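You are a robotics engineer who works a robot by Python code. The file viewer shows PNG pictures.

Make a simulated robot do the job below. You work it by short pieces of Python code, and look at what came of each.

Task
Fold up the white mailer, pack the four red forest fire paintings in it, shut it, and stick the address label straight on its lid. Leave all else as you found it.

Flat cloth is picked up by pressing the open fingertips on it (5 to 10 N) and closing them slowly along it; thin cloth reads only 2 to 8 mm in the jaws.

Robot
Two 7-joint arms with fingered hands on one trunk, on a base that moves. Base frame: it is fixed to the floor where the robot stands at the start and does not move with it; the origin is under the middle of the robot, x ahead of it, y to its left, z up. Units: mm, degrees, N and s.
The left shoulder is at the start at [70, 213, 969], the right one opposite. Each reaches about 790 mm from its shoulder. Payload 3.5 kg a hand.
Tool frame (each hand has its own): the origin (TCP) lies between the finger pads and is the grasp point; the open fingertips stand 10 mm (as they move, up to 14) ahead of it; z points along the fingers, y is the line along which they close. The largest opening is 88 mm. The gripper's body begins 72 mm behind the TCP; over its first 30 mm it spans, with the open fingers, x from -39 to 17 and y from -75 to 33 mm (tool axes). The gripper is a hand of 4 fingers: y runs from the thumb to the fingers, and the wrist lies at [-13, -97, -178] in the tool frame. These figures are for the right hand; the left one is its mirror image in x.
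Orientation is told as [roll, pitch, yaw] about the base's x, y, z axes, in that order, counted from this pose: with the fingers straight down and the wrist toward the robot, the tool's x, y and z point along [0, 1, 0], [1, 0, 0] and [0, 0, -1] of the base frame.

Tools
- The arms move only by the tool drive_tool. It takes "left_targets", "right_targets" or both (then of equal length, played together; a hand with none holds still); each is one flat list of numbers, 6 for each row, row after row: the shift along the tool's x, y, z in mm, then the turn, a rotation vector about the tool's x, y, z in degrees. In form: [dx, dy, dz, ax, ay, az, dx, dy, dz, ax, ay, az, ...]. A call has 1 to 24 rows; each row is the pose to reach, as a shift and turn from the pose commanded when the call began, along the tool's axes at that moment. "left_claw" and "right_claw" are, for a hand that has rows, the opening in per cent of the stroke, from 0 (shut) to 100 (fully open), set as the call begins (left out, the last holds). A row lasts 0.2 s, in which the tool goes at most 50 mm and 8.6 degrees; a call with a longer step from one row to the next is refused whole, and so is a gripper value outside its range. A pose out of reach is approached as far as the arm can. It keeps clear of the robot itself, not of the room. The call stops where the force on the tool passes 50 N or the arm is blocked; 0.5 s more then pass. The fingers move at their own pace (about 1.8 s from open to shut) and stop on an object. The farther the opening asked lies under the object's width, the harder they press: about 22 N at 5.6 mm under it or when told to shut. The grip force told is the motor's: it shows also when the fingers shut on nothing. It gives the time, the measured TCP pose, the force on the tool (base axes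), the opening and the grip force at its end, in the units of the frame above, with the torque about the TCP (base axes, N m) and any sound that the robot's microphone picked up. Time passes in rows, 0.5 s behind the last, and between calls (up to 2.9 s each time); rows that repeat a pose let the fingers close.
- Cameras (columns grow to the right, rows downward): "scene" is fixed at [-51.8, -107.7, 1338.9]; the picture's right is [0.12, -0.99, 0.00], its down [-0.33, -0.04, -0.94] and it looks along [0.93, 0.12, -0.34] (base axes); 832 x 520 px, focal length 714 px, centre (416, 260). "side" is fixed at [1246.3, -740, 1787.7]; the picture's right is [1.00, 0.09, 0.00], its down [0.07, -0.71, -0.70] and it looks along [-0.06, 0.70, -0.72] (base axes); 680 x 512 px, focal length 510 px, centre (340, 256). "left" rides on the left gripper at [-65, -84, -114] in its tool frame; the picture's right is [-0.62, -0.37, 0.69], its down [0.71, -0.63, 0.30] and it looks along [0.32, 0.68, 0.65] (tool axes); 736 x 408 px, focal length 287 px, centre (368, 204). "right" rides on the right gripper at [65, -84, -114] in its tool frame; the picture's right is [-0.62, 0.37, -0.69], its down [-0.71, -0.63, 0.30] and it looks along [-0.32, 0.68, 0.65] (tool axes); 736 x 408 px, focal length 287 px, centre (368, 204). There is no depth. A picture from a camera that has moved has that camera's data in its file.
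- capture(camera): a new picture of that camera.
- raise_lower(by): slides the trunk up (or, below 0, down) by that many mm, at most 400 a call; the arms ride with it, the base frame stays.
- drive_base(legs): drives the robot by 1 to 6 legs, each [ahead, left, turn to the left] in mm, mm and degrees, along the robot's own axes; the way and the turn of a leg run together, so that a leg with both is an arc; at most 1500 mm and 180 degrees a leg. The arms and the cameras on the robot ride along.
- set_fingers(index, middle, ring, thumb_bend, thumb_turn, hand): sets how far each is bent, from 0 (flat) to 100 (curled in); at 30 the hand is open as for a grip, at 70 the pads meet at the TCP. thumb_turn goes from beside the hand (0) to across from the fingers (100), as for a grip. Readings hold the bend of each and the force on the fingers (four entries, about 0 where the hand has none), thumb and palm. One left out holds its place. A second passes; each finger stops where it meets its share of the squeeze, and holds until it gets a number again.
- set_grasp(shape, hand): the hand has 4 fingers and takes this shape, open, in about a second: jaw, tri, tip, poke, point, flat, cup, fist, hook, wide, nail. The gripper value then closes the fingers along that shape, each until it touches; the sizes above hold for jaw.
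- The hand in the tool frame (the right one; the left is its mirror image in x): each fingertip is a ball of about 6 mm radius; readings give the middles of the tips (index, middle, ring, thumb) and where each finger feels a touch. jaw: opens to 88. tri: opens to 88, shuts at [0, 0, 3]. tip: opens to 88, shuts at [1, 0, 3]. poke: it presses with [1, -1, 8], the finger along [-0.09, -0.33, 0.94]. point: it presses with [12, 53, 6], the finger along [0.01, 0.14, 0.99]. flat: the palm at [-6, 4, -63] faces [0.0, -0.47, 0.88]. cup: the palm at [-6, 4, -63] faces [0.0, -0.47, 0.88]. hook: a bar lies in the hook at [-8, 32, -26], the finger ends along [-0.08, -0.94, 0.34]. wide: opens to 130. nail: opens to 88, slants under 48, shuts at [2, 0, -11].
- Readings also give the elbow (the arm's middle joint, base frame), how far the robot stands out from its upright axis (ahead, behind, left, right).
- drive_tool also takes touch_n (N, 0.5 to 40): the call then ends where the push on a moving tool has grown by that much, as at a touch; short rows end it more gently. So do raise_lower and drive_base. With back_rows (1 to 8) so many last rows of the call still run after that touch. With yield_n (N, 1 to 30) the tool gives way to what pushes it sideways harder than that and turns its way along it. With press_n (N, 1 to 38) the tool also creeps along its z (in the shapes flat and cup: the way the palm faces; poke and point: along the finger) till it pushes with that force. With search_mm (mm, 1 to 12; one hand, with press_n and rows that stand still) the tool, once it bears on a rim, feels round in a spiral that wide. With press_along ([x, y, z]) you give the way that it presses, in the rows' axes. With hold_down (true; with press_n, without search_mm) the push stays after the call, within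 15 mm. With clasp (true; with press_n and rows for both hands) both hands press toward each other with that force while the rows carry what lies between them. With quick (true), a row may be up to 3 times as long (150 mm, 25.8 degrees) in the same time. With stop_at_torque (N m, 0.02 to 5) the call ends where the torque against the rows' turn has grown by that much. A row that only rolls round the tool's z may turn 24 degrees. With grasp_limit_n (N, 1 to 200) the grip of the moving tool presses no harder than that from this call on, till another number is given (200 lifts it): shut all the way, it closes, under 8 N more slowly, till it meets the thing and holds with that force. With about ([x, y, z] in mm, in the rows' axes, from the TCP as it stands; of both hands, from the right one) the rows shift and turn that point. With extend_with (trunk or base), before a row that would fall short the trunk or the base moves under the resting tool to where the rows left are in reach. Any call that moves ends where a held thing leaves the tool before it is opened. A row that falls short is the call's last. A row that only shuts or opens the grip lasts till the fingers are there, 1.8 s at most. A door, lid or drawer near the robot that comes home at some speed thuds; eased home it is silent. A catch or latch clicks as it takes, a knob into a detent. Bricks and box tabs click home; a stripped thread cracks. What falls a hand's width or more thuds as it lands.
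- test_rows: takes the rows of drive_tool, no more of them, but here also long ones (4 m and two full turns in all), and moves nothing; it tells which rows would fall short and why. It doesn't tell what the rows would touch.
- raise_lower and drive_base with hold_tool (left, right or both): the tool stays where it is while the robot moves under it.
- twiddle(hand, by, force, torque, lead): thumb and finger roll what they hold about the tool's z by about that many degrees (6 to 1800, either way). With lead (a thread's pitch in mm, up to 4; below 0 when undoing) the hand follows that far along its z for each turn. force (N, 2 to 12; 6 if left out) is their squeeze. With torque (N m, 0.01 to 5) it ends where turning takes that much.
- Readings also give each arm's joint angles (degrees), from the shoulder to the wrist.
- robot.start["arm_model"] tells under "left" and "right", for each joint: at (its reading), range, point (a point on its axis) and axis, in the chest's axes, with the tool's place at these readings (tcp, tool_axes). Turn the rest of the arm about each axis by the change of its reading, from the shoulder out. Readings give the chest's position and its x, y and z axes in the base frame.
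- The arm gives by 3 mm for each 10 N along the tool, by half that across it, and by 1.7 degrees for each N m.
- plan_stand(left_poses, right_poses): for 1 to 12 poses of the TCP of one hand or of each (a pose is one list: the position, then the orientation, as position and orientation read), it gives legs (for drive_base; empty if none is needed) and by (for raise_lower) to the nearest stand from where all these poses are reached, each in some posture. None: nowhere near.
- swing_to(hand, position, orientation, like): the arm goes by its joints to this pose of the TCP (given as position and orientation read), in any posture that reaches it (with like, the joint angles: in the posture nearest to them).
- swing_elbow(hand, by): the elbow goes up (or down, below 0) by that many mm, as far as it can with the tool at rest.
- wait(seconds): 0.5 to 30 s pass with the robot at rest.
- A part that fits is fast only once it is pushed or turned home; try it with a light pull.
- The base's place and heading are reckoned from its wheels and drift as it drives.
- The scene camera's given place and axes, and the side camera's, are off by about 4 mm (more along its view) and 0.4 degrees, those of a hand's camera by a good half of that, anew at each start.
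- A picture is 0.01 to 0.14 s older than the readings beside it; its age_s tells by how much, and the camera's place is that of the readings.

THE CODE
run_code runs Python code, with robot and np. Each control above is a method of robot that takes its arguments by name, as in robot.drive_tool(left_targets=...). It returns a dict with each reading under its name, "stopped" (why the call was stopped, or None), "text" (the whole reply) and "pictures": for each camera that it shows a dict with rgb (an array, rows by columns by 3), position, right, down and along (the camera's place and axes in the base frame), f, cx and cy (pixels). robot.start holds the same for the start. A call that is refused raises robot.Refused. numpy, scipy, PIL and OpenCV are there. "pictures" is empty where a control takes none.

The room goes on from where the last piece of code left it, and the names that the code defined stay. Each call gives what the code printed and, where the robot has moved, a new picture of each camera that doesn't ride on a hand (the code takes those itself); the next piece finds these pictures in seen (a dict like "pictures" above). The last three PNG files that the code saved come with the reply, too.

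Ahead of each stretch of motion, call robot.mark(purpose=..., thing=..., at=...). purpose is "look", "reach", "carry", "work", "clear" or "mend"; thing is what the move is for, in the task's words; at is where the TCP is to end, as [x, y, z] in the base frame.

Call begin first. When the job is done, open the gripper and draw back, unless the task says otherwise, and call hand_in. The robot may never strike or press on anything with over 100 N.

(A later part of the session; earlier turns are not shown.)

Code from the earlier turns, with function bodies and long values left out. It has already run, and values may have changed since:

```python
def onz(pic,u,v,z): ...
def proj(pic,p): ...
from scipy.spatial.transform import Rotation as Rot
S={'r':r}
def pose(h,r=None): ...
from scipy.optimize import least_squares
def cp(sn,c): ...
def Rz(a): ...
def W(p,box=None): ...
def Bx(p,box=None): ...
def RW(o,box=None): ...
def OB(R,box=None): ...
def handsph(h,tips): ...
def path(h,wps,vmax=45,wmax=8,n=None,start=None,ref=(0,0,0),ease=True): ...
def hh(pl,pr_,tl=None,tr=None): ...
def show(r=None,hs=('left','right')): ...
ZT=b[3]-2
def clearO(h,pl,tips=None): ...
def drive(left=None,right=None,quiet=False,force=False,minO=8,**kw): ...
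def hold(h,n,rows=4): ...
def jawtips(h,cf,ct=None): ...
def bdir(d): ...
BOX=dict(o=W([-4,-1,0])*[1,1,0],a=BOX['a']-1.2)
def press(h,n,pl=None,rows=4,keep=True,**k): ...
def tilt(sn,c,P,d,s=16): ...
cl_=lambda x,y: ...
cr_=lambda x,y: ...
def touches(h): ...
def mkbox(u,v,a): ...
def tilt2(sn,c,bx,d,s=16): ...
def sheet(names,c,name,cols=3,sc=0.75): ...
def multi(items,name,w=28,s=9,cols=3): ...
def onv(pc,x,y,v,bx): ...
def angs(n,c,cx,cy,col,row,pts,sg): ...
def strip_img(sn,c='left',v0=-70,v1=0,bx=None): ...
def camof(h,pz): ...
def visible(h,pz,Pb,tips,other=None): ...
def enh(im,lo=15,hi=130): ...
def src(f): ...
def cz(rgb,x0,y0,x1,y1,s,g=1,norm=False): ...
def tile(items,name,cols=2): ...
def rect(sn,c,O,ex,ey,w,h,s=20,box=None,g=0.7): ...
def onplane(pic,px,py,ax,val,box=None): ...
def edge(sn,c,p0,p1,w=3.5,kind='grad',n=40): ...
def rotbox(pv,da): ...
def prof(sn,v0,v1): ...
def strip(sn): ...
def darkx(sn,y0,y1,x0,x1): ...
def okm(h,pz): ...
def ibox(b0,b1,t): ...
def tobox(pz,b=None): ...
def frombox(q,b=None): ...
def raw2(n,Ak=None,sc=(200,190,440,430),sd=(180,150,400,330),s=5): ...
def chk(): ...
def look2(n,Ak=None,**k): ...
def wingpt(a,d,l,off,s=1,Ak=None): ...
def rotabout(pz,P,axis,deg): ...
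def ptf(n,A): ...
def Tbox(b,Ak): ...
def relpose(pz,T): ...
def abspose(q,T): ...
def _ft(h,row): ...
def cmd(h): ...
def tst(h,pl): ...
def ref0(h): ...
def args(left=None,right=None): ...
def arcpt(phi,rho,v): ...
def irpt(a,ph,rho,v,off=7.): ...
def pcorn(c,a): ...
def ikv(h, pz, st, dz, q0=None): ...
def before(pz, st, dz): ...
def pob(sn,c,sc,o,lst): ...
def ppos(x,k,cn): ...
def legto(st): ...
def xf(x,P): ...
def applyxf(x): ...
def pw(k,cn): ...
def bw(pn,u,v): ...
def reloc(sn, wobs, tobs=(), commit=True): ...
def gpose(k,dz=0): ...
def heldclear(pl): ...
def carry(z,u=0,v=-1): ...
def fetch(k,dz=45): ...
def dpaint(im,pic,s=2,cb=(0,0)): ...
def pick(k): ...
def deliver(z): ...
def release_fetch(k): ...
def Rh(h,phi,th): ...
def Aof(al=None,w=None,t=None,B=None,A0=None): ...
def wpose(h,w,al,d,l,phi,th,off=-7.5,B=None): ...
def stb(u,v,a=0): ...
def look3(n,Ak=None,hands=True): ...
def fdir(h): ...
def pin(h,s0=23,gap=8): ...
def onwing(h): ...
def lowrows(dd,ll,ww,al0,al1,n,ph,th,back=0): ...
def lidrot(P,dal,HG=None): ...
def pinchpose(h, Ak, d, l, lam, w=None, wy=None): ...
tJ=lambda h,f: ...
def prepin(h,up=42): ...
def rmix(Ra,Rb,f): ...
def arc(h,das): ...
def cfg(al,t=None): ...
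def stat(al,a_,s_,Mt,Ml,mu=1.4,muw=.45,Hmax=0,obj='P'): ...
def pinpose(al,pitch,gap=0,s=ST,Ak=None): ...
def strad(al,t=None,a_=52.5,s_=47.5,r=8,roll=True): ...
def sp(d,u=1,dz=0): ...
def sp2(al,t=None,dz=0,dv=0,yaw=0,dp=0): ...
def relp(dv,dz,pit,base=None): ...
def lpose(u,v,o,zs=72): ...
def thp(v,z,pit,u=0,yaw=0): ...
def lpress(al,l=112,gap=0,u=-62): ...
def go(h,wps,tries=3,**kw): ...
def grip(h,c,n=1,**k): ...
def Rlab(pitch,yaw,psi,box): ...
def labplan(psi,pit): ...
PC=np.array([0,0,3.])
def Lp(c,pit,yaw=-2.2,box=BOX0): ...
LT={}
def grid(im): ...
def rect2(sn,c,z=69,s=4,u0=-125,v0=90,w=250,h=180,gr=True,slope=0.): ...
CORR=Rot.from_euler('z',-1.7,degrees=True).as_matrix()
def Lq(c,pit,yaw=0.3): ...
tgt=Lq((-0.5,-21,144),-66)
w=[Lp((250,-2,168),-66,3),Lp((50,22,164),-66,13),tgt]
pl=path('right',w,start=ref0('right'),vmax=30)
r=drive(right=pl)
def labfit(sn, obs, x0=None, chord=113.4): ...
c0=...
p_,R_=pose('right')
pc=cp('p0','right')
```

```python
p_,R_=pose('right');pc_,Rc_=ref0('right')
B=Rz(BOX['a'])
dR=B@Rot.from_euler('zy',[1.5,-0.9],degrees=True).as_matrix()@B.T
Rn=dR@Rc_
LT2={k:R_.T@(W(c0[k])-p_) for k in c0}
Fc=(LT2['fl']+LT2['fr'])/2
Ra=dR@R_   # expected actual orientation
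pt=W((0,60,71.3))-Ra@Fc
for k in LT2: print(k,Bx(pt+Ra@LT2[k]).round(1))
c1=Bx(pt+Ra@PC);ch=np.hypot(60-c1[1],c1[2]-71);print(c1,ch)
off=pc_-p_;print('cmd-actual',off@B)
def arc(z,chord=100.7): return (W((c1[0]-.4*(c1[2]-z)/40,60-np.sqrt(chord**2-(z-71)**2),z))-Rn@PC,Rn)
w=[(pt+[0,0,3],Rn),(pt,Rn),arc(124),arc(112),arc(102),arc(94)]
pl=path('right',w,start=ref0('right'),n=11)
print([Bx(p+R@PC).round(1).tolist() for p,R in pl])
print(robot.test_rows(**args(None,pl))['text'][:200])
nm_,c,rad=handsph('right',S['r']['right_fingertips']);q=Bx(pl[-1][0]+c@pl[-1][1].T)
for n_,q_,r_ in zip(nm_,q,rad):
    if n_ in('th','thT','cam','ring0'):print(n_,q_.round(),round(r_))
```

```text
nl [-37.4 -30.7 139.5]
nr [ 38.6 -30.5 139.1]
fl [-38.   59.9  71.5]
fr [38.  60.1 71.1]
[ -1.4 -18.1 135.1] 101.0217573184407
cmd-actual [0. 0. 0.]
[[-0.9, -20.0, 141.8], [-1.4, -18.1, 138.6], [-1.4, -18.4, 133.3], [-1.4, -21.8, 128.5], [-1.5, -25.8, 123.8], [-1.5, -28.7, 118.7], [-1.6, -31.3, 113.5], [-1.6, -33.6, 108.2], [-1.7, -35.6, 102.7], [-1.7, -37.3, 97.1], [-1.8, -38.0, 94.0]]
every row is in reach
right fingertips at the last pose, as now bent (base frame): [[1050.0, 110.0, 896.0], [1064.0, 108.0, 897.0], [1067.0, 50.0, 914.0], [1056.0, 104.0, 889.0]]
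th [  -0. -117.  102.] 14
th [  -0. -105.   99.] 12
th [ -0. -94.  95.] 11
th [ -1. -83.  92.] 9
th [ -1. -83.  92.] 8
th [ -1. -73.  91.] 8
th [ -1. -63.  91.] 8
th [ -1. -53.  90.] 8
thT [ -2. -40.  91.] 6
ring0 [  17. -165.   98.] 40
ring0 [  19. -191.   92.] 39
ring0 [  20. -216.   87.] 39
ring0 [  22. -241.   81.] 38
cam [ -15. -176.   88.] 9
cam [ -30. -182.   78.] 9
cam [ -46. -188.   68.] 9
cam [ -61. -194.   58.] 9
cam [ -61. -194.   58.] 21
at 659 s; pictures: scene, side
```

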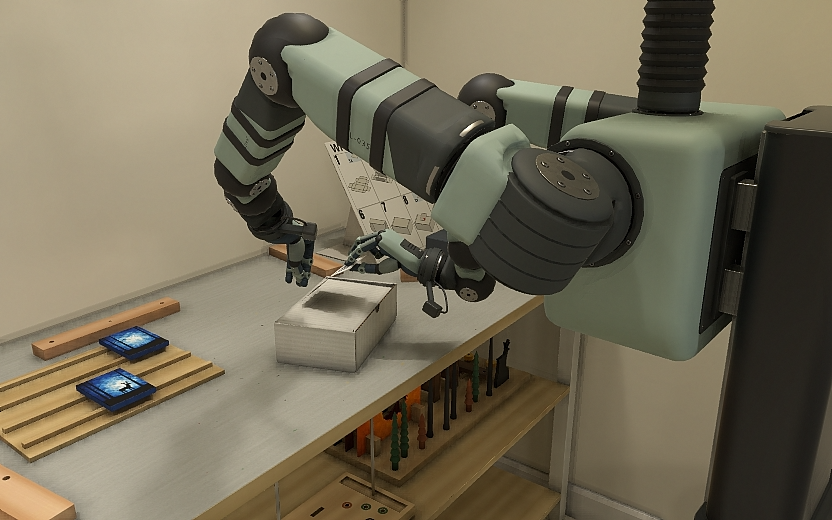

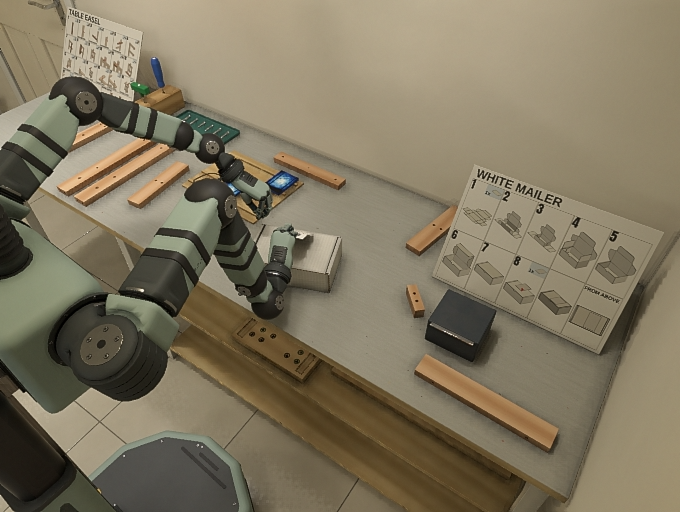

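```python
robot.mark(purpose='carry',thing='address label',at=pl[-1][0].round(1).tolist())
r=drive(right=pl)
print(Bx(pose('right')[0]+pose('right')[1]@PC),r['right_fingertips'])
look3('p1')
tile([rect2('p1','left',71.5,s=3.8,slope=.03),rect2('p1','side',71.5,s=3.8,slope=.03),rect2('p1','scene',71.5,s=3.8,slope=.03)],'c.png')
```

```text
t 661.3 stopped None {}
right tcp [ -1.3 -40.3  94.7] ori [ -6.5 -65.7   8.5] F [ 0.2 -0.1  0.8] w 0.0 ff [3.0, 2.9, 0.0, 0.0, 5.0, 0.0] 
   idx [ -7.5 -36.2  97. ] th [ -1.2 -39.4  90. ] q [ 96 -21  -6  98  17 108  23]
{'right_touch': [[7.1, 0.0, 2.9], [-7.9, -1.0, 2.8], None, [-0.4, -1.2, 1.9]], "right joints allow a turn about the tool's z of": [170.0, -30.0], 'stops so far': 1}
[ -1.4 -37.5  93.4] [[5.9, 4.2, 2.9], [-7.4, 4.5, 3.2], [-21.5, -4.3, -54.7], [0.0, -3.9, 2.7]]
at 661 s; pictures: scene, side, b.png, a.png, c.png
```

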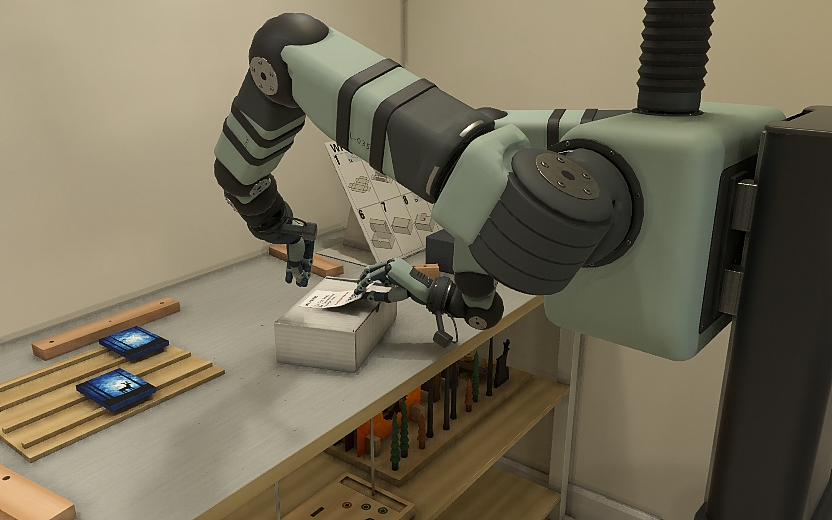

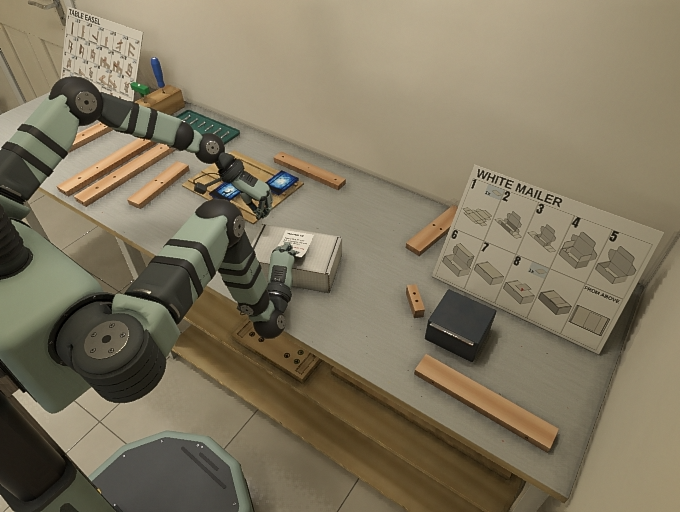

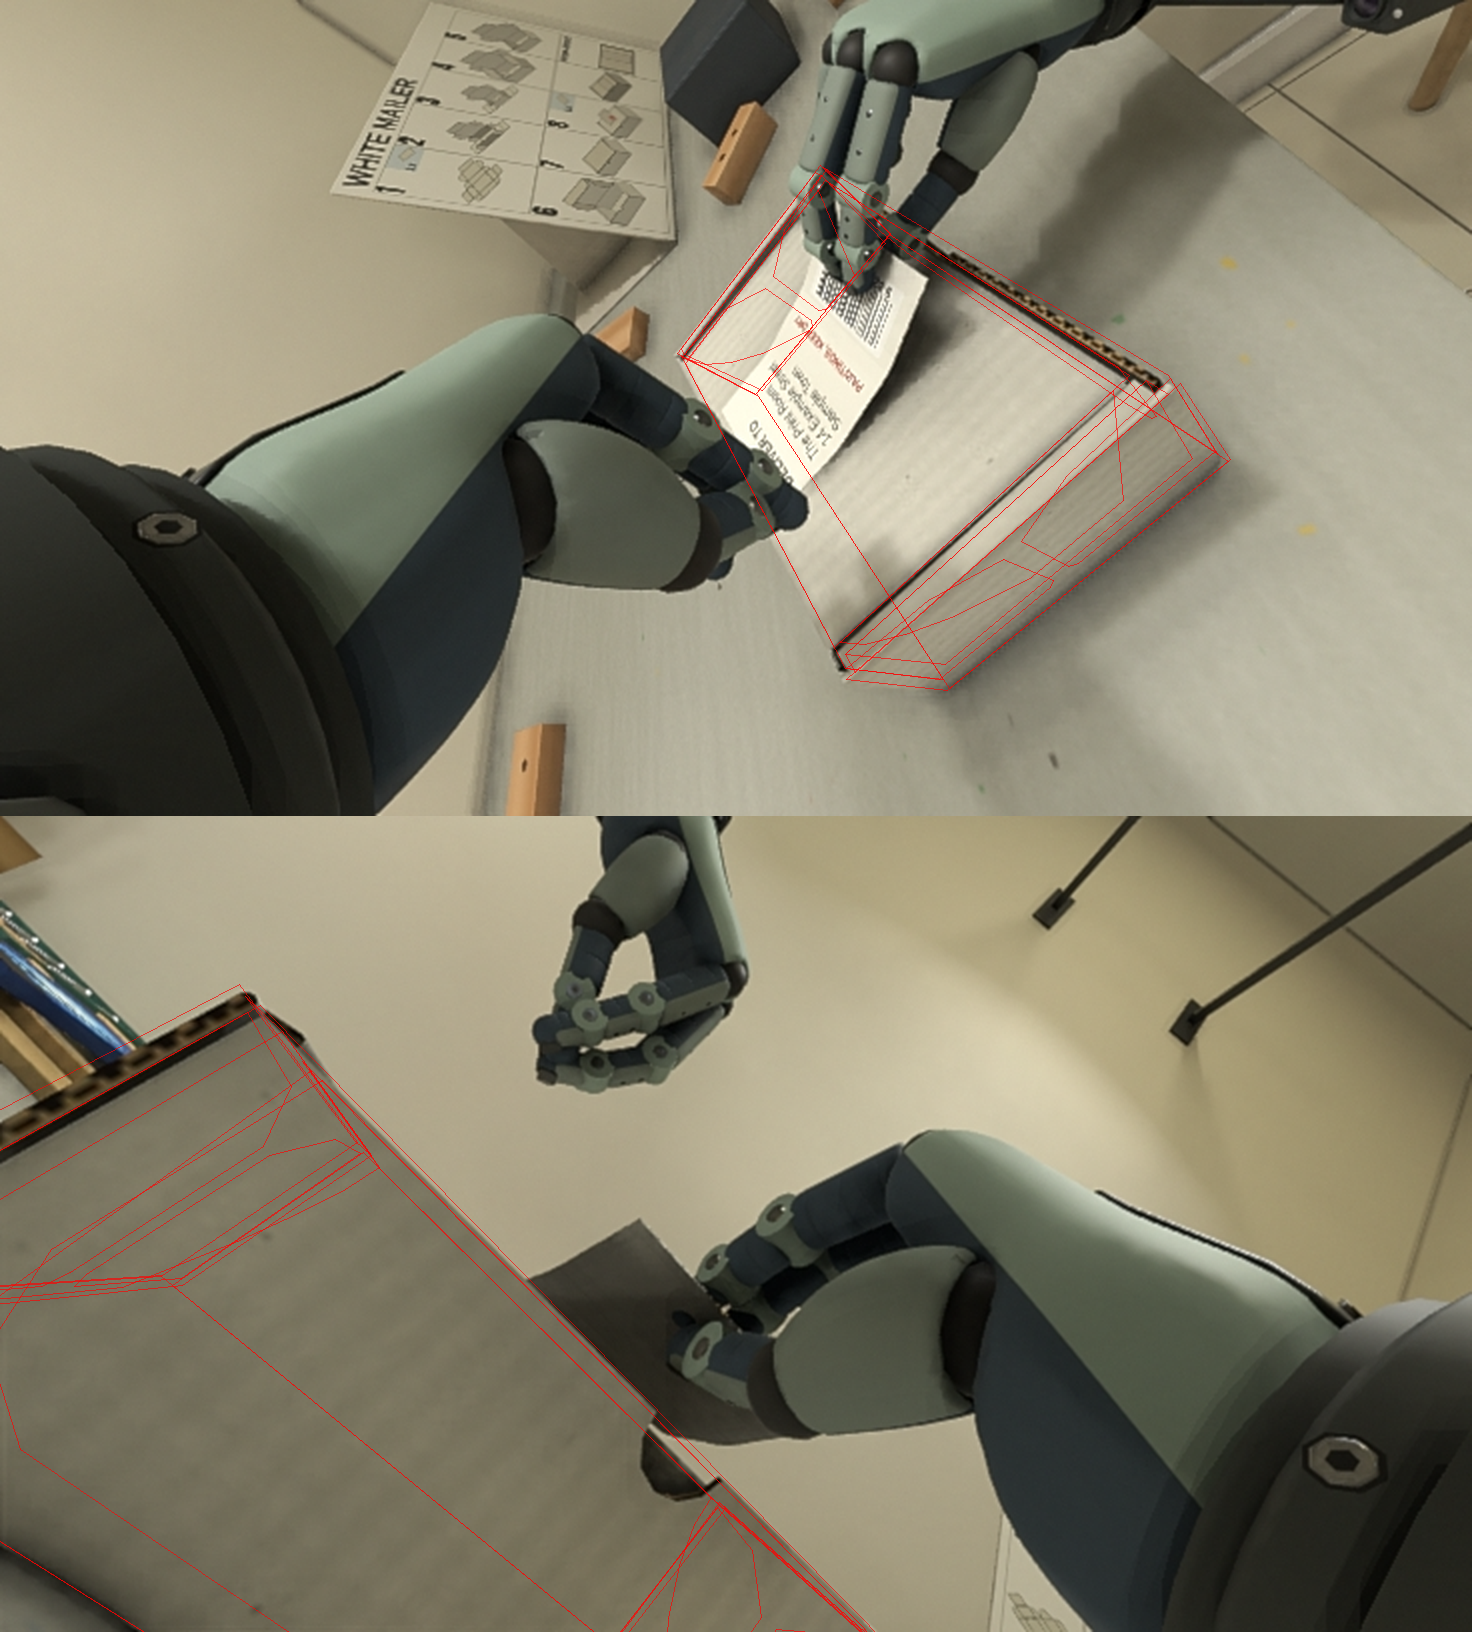

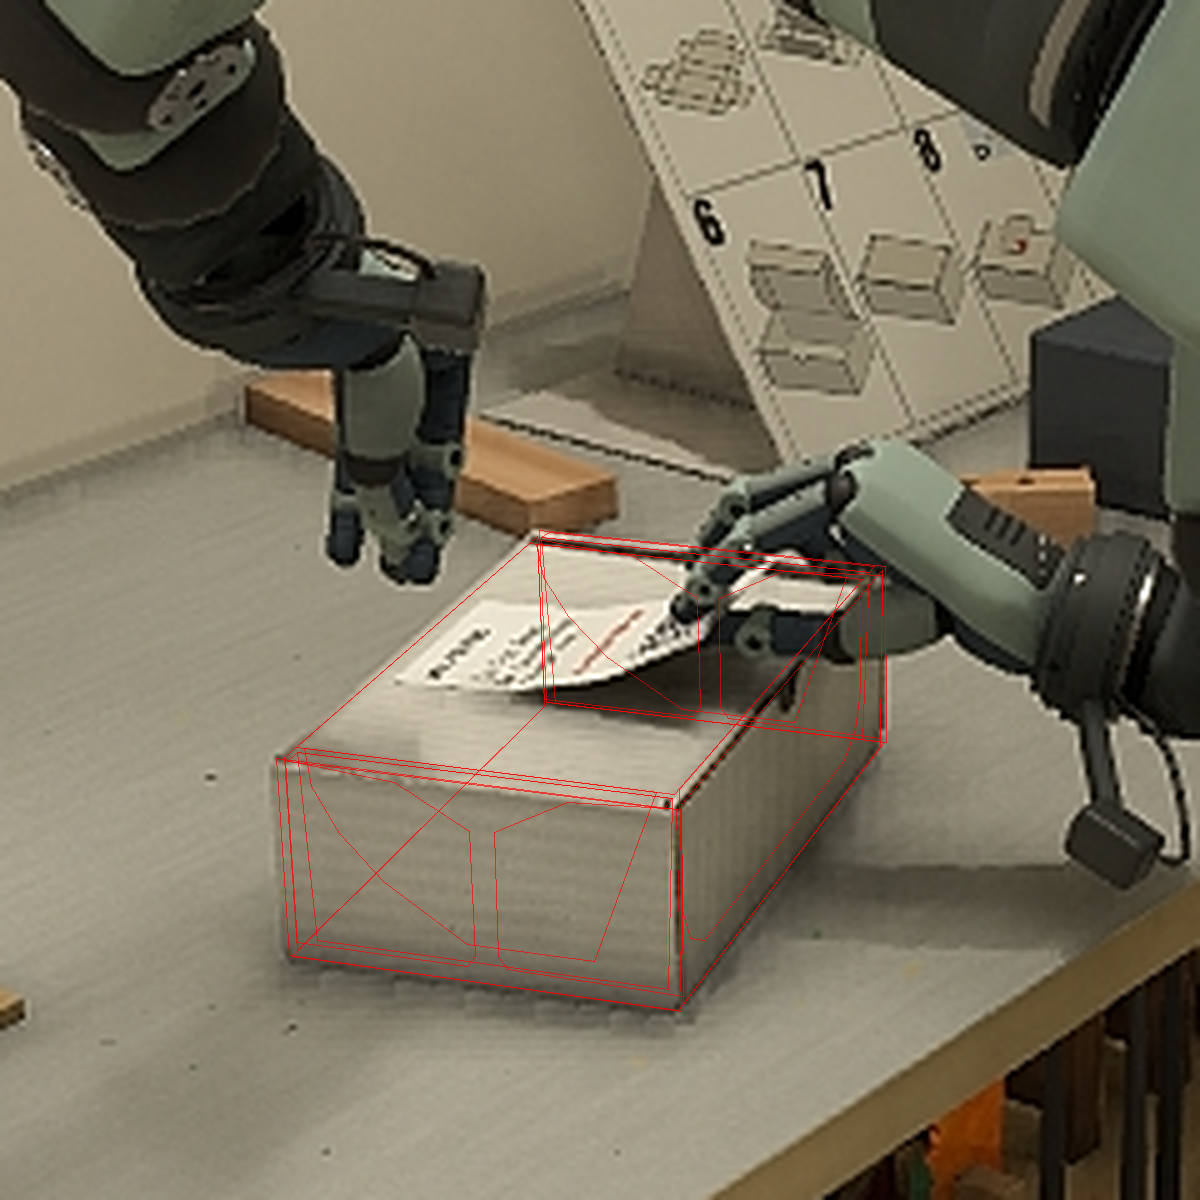

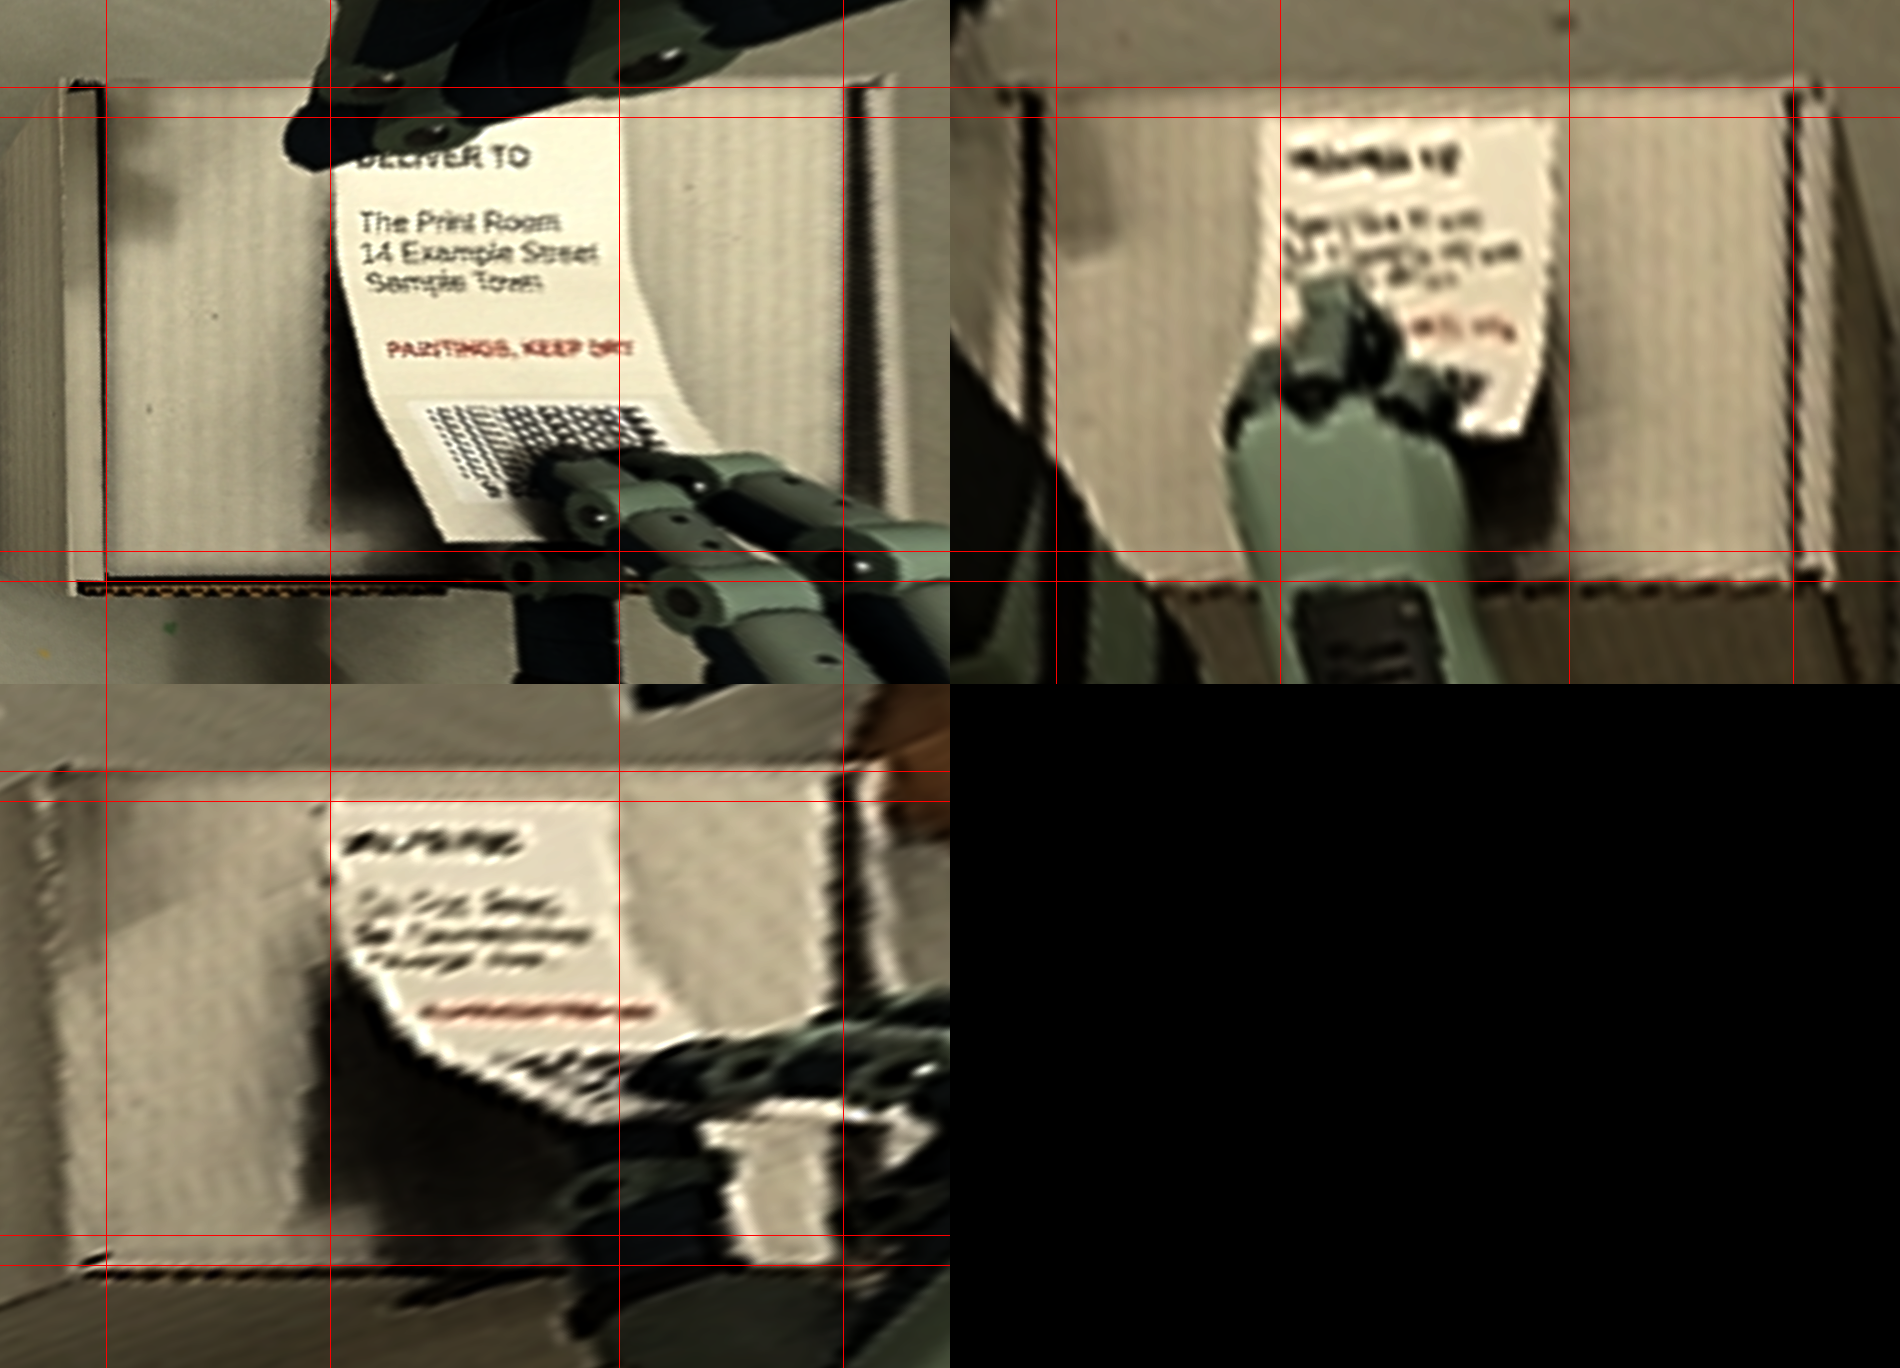

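```python
B=Rz(BOX['a'])
RL=B@Rot.from_euler('x',1.7,degrees=True).as_matrix()@B.T@RW((0,-1,-88))
def LL(u,v,z): return (W((u,v,z)),RL)
w=[LL(-40,38,116),LL(-1,41,88)]
pl=path('left',w,start=ref0('left'),vmax=25)
print(len(pl),hh(pl,[pose('right')],tl=jawtips('left',.08))[-3:])
print(robot.test_rows(**args(pl+[LL(0,41,78),LL(25,41,78),LL(25,-45,75),LL(-25,-45,75)],None))['text'][:200])
robot.mark(purpose='reach',thing='address label',at=W((0,41,81)).round(1).tolist())
r=drive(left=pl,left_claw=9)
print(r['left_fingertips'])
robot.mark(purpose='work',thing='address label',at=W((0,41,80)).round(1).tolist())
r=drive(left=path('left',[LL(0,41,76)],start=ref0('left'),n=6,ease=False),touch_n=3)
look3('p2')
```

```text
6 [(61, 'idxT', 'idxT'), (59, 'idx', 'midT'), (60, 'idx', 'midT')]
every row is in reach
left fingertips at the last pose, as now bent (base frame): [[1029.0, 99.0, 874.0], [1038.0, 109.0, 873.0], [1039.0, 126.0, 876.0], [1035.0, 104.0, 877.0]]
t 663.0 stopped None {}
left tcp [ 0.5 40.7 89.1] ori [  1.8  -1.3 -88.1] F [ 0.9  1.  -0.5] w 8.0 ff [0.0, 0.0, 0.0, 0.1, 0.0, 0.1] 
   idx [10.6 36.5 86.1] th [-9.2 40.  86.8] q [104  -6  20  53 -15 -27 -48]
{'right_touch': [[7.5, 0.2, 3.2], [-7.9, -0.9, 1.4], None, [-1.8, -1.0, 1.3]], "left joints allow a turn about the tool's z of": [20.0, -80.0], 'stops so far': 1}
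[[-4.6, 9.8, 3.0], [8.3, 10.1, 3.1], [22.8, 9.5, 0.8], [-0.4, -9.8, 2.0]]
t 664.5 stopped stopped in row 5 (left hand): the force on the tool changed by as much as was asked; the commanded pose now lies on the row's line, as far along as the tool got {}
left tcp [-0.3 40.8 81.9] ori [  1.6  -1.1 -87.8] F [ 0.1 -0.6  0.2] w 8.1 ff [0.0, 0.0, 0.1, 0.0, 0.4, 0.1] 
   idx [ 9.7 36.7 78.9] th [-11.5  40.9  79.6] q [103  -6  19  52 -14 -27 -48]
{'left_touch': [None, None, None, [-3.1, -13.0, 10.5]], 'right_touch': [[7.1, 0.3, 2.9], [-7.8, -1.1, 2.0], None, [-1.0, -1.1, 1.9]], "left joints allow a turn about the tool's z of": [20.0, -80.0], 'stops so far': 1, 'stopped in row 5 (left hand)': "the force on the tool changed by as much as was asked; the commanded pose now lies on the row's line, as far along as the tool got"}
at 665 s; pictures: scene, side, b.png, c.png, a.png
```

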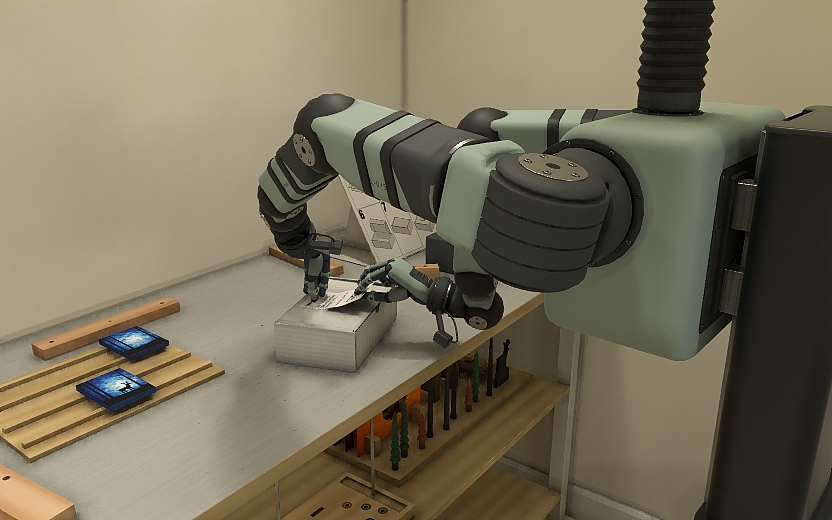

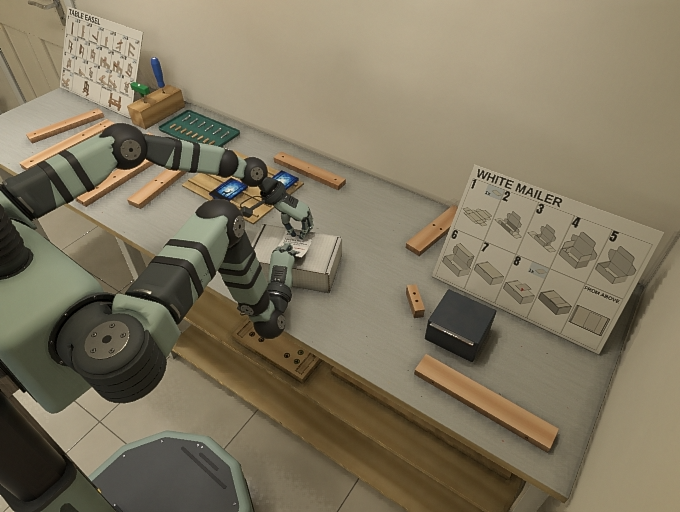

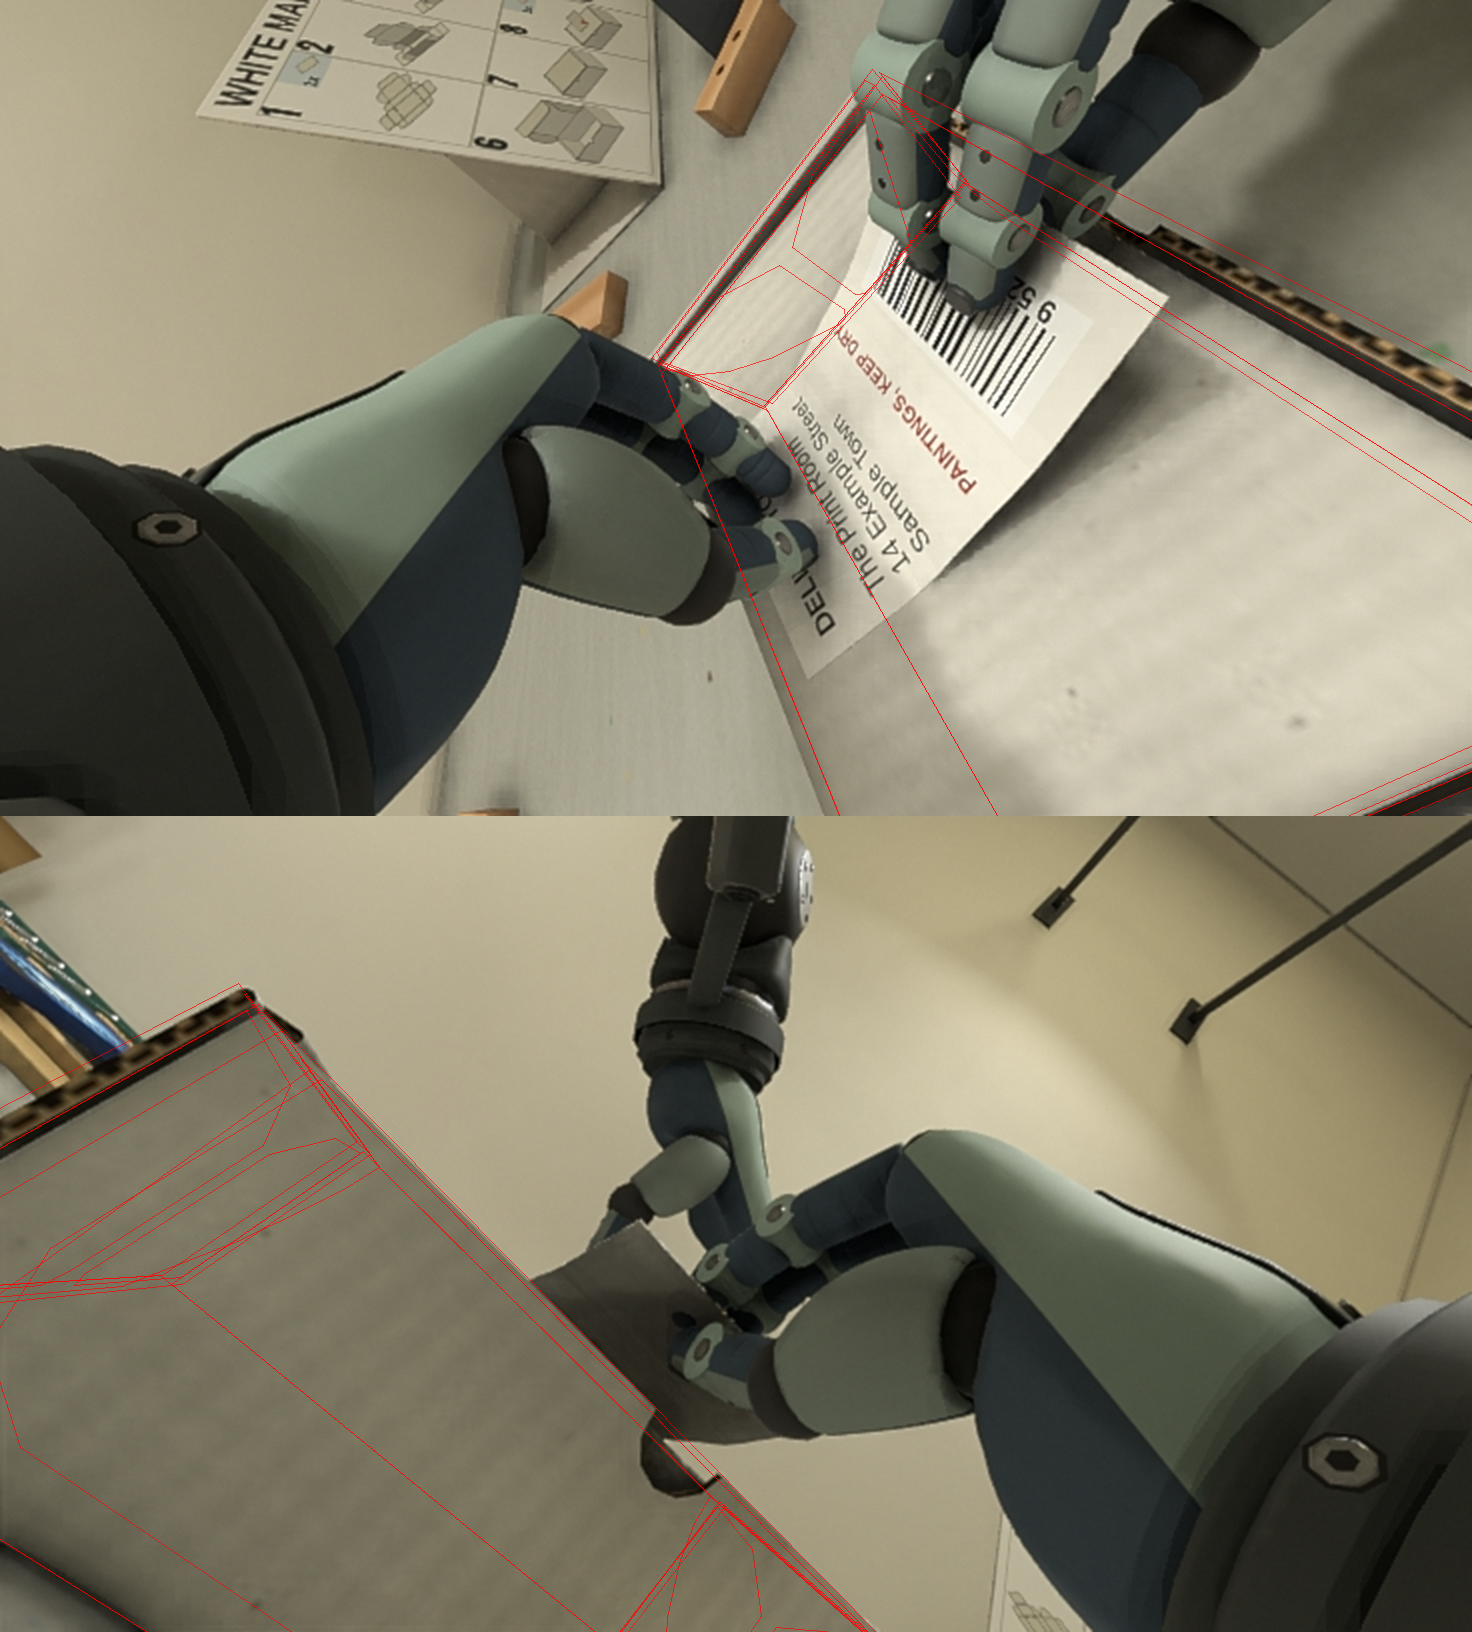

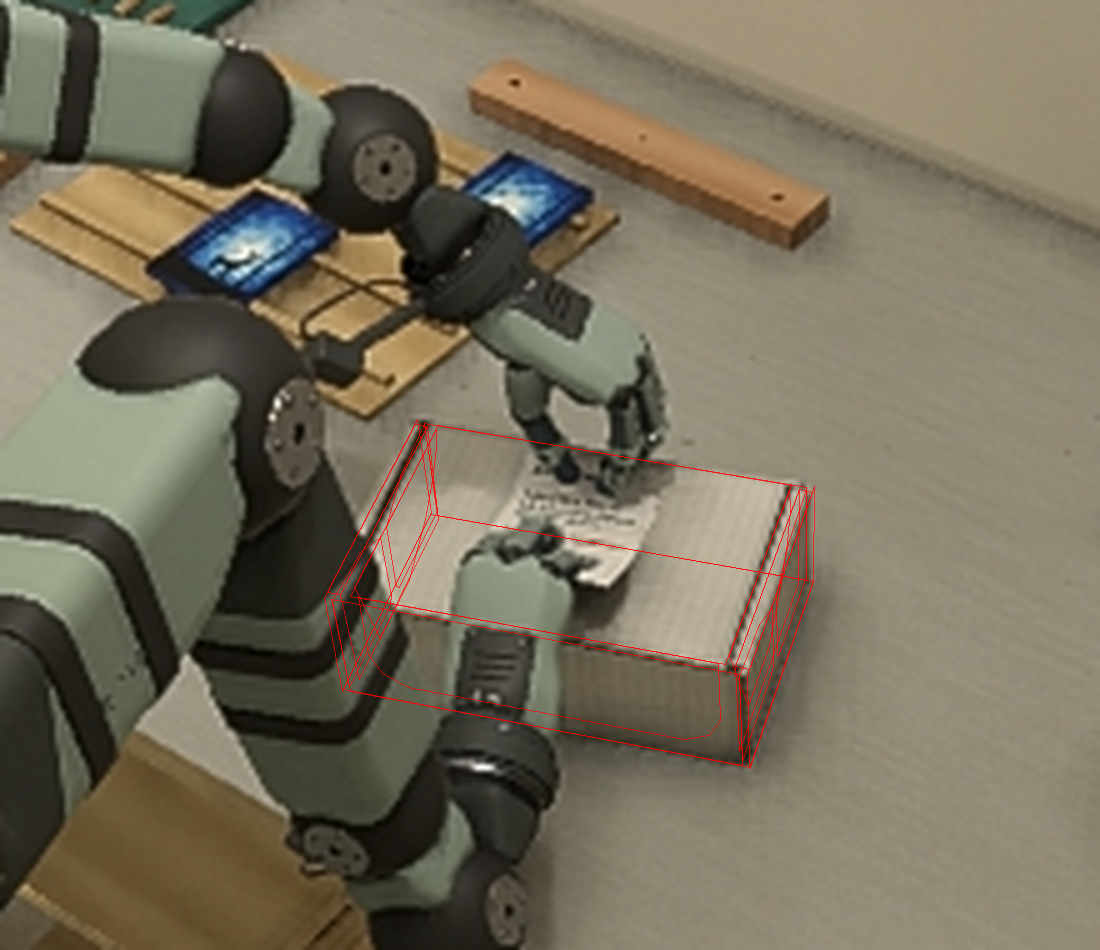

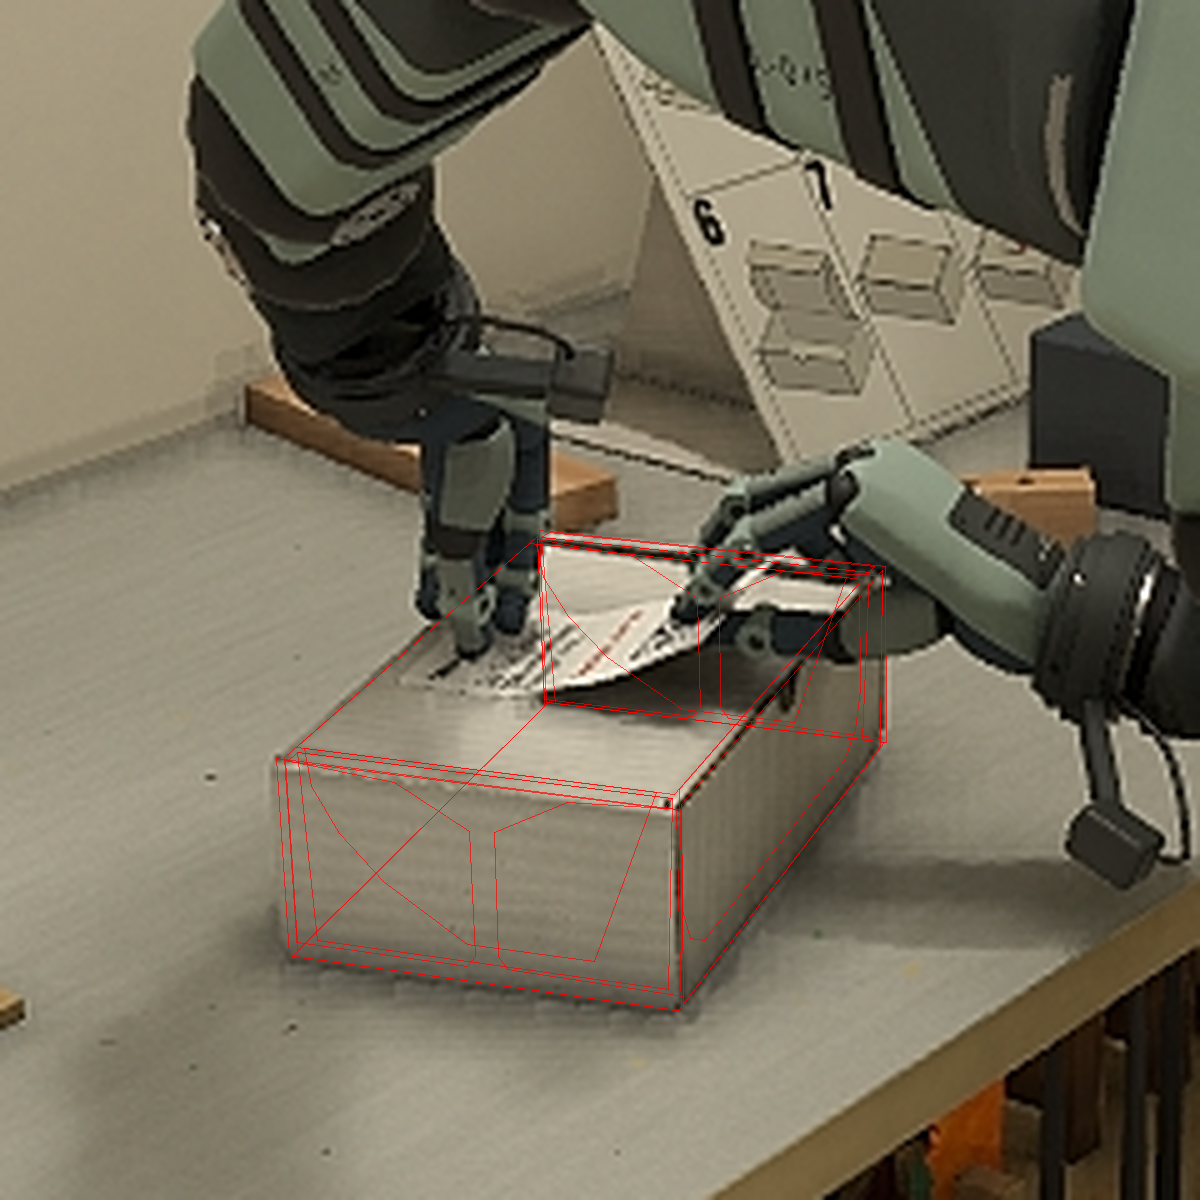

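```python
robot.mark(purpose='work',thing='address label',at=W((0,41,79)).round(1).tolist())
hold('left',5,rows=4)
print(S['r']['left_fingertips'])
robot.mark(purpose='clear',thing='address label',at=pose('right')[0].round(1).tolist())
r=grip('right',16,grasp_limit_n=200)
show(r,['left'])
look3('p3')
```

```text
t 665.5 stopped None {}
left tcp [-0.3 41.  81.6] ori [  1.6  -1.1 -87.8] F [-0.7 -0.2  5.3] w 9.0 ff [0.2, 0.0, 0.0, 0.0, 4.9, 0.0] 
   idx [ 9.7 36.9 78.6] th [-11.5  41.1  79.3] q [103  -6  19  52 -14 -27 -48]
{'left_mean force': [-0.68, 0.15, 3.68], 'left_still pressing with': 5, 'left_touch': [None, None, None, [-2.6, -12.8, 9.8]], 'right_mean force': [0.64, 0.55, -0.31], 'right_touch': [[7.2, -0.5, 2.8], [-7.7, -1.8, 1.8], None, [-1.4, -1.3, 2.4]], "left joints allow a turn about the tool's z of": [20.0, -80.0], 'stops so far': 1}
[[-4.6, 9.8, 3.0], [8.3, 10.1, 3.1], [22.8, 9.5, 0.8], [0.4, -11.2, 2.1]]
t 667.3 stopped None {}
right tcp [ -1.2 -40.4  94.7] ori [ -6.4 -65.7   8.4] F [ 1.4  1.4 -0.6] w 16.4 ff [0.0, 0.0, 0.0, 0.1, 0.3, 0.0] 
   idx [-10.9 -32.1 103.9] th [ -0.7 -45.   79.7] q [ 96 -21  -6  98  17 108  23]
{'left_mean force': [-0.79, -0.5, 5.42], 'left_still pressing with': 5, 'left_touch': [None, None, None, [-3.2, -13.4, 10.1]], 'right_mean force': [0.37, 0.5, -0.15], 'right_touch': [None, None, None, [0.0, -11.8, 0.6]], "right joints allow a turn about the tool's z of": [170.0, -30.0], 'stops so far': 1}
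[[8.9, 12.4, 4.0], [-7.6, 12.7, 3.6], [-20.6, -6.1, -46.1], [0.4, -15.5, 2.0]] 0.2
t 667.3 stopped None {}
left tcp [-0.  40.6 82. ] ori [  1.6  -1.1 -87.8] F [-0.8 -0.6  5.9] w 7.4 ff [0.1, 0.0, 0.0, 0.0, 5.4, 0.0] 
   idx [10.  36.4 79. ] th [-9.9 40.4 79.4] q [103  -6  19  52 -14 -27 -48]
{'left_mean force': [-0.79, -0.5, 5.42], 'left_still pressing with': 5, 'left_touch': [None, None, None, [-3.2, -13.4, 10.1]], 'right_mean force': [0.37, 0.5, -0.15], 'right_touch': [None, None, None, [0.0, -11.8, 0.6]], "right joints allow a turn about the tool's z of": [170.0, -30.0], 'stops so far': 1}
at 667 s; pictures: scene, side, b.png, c.png, a.png
```

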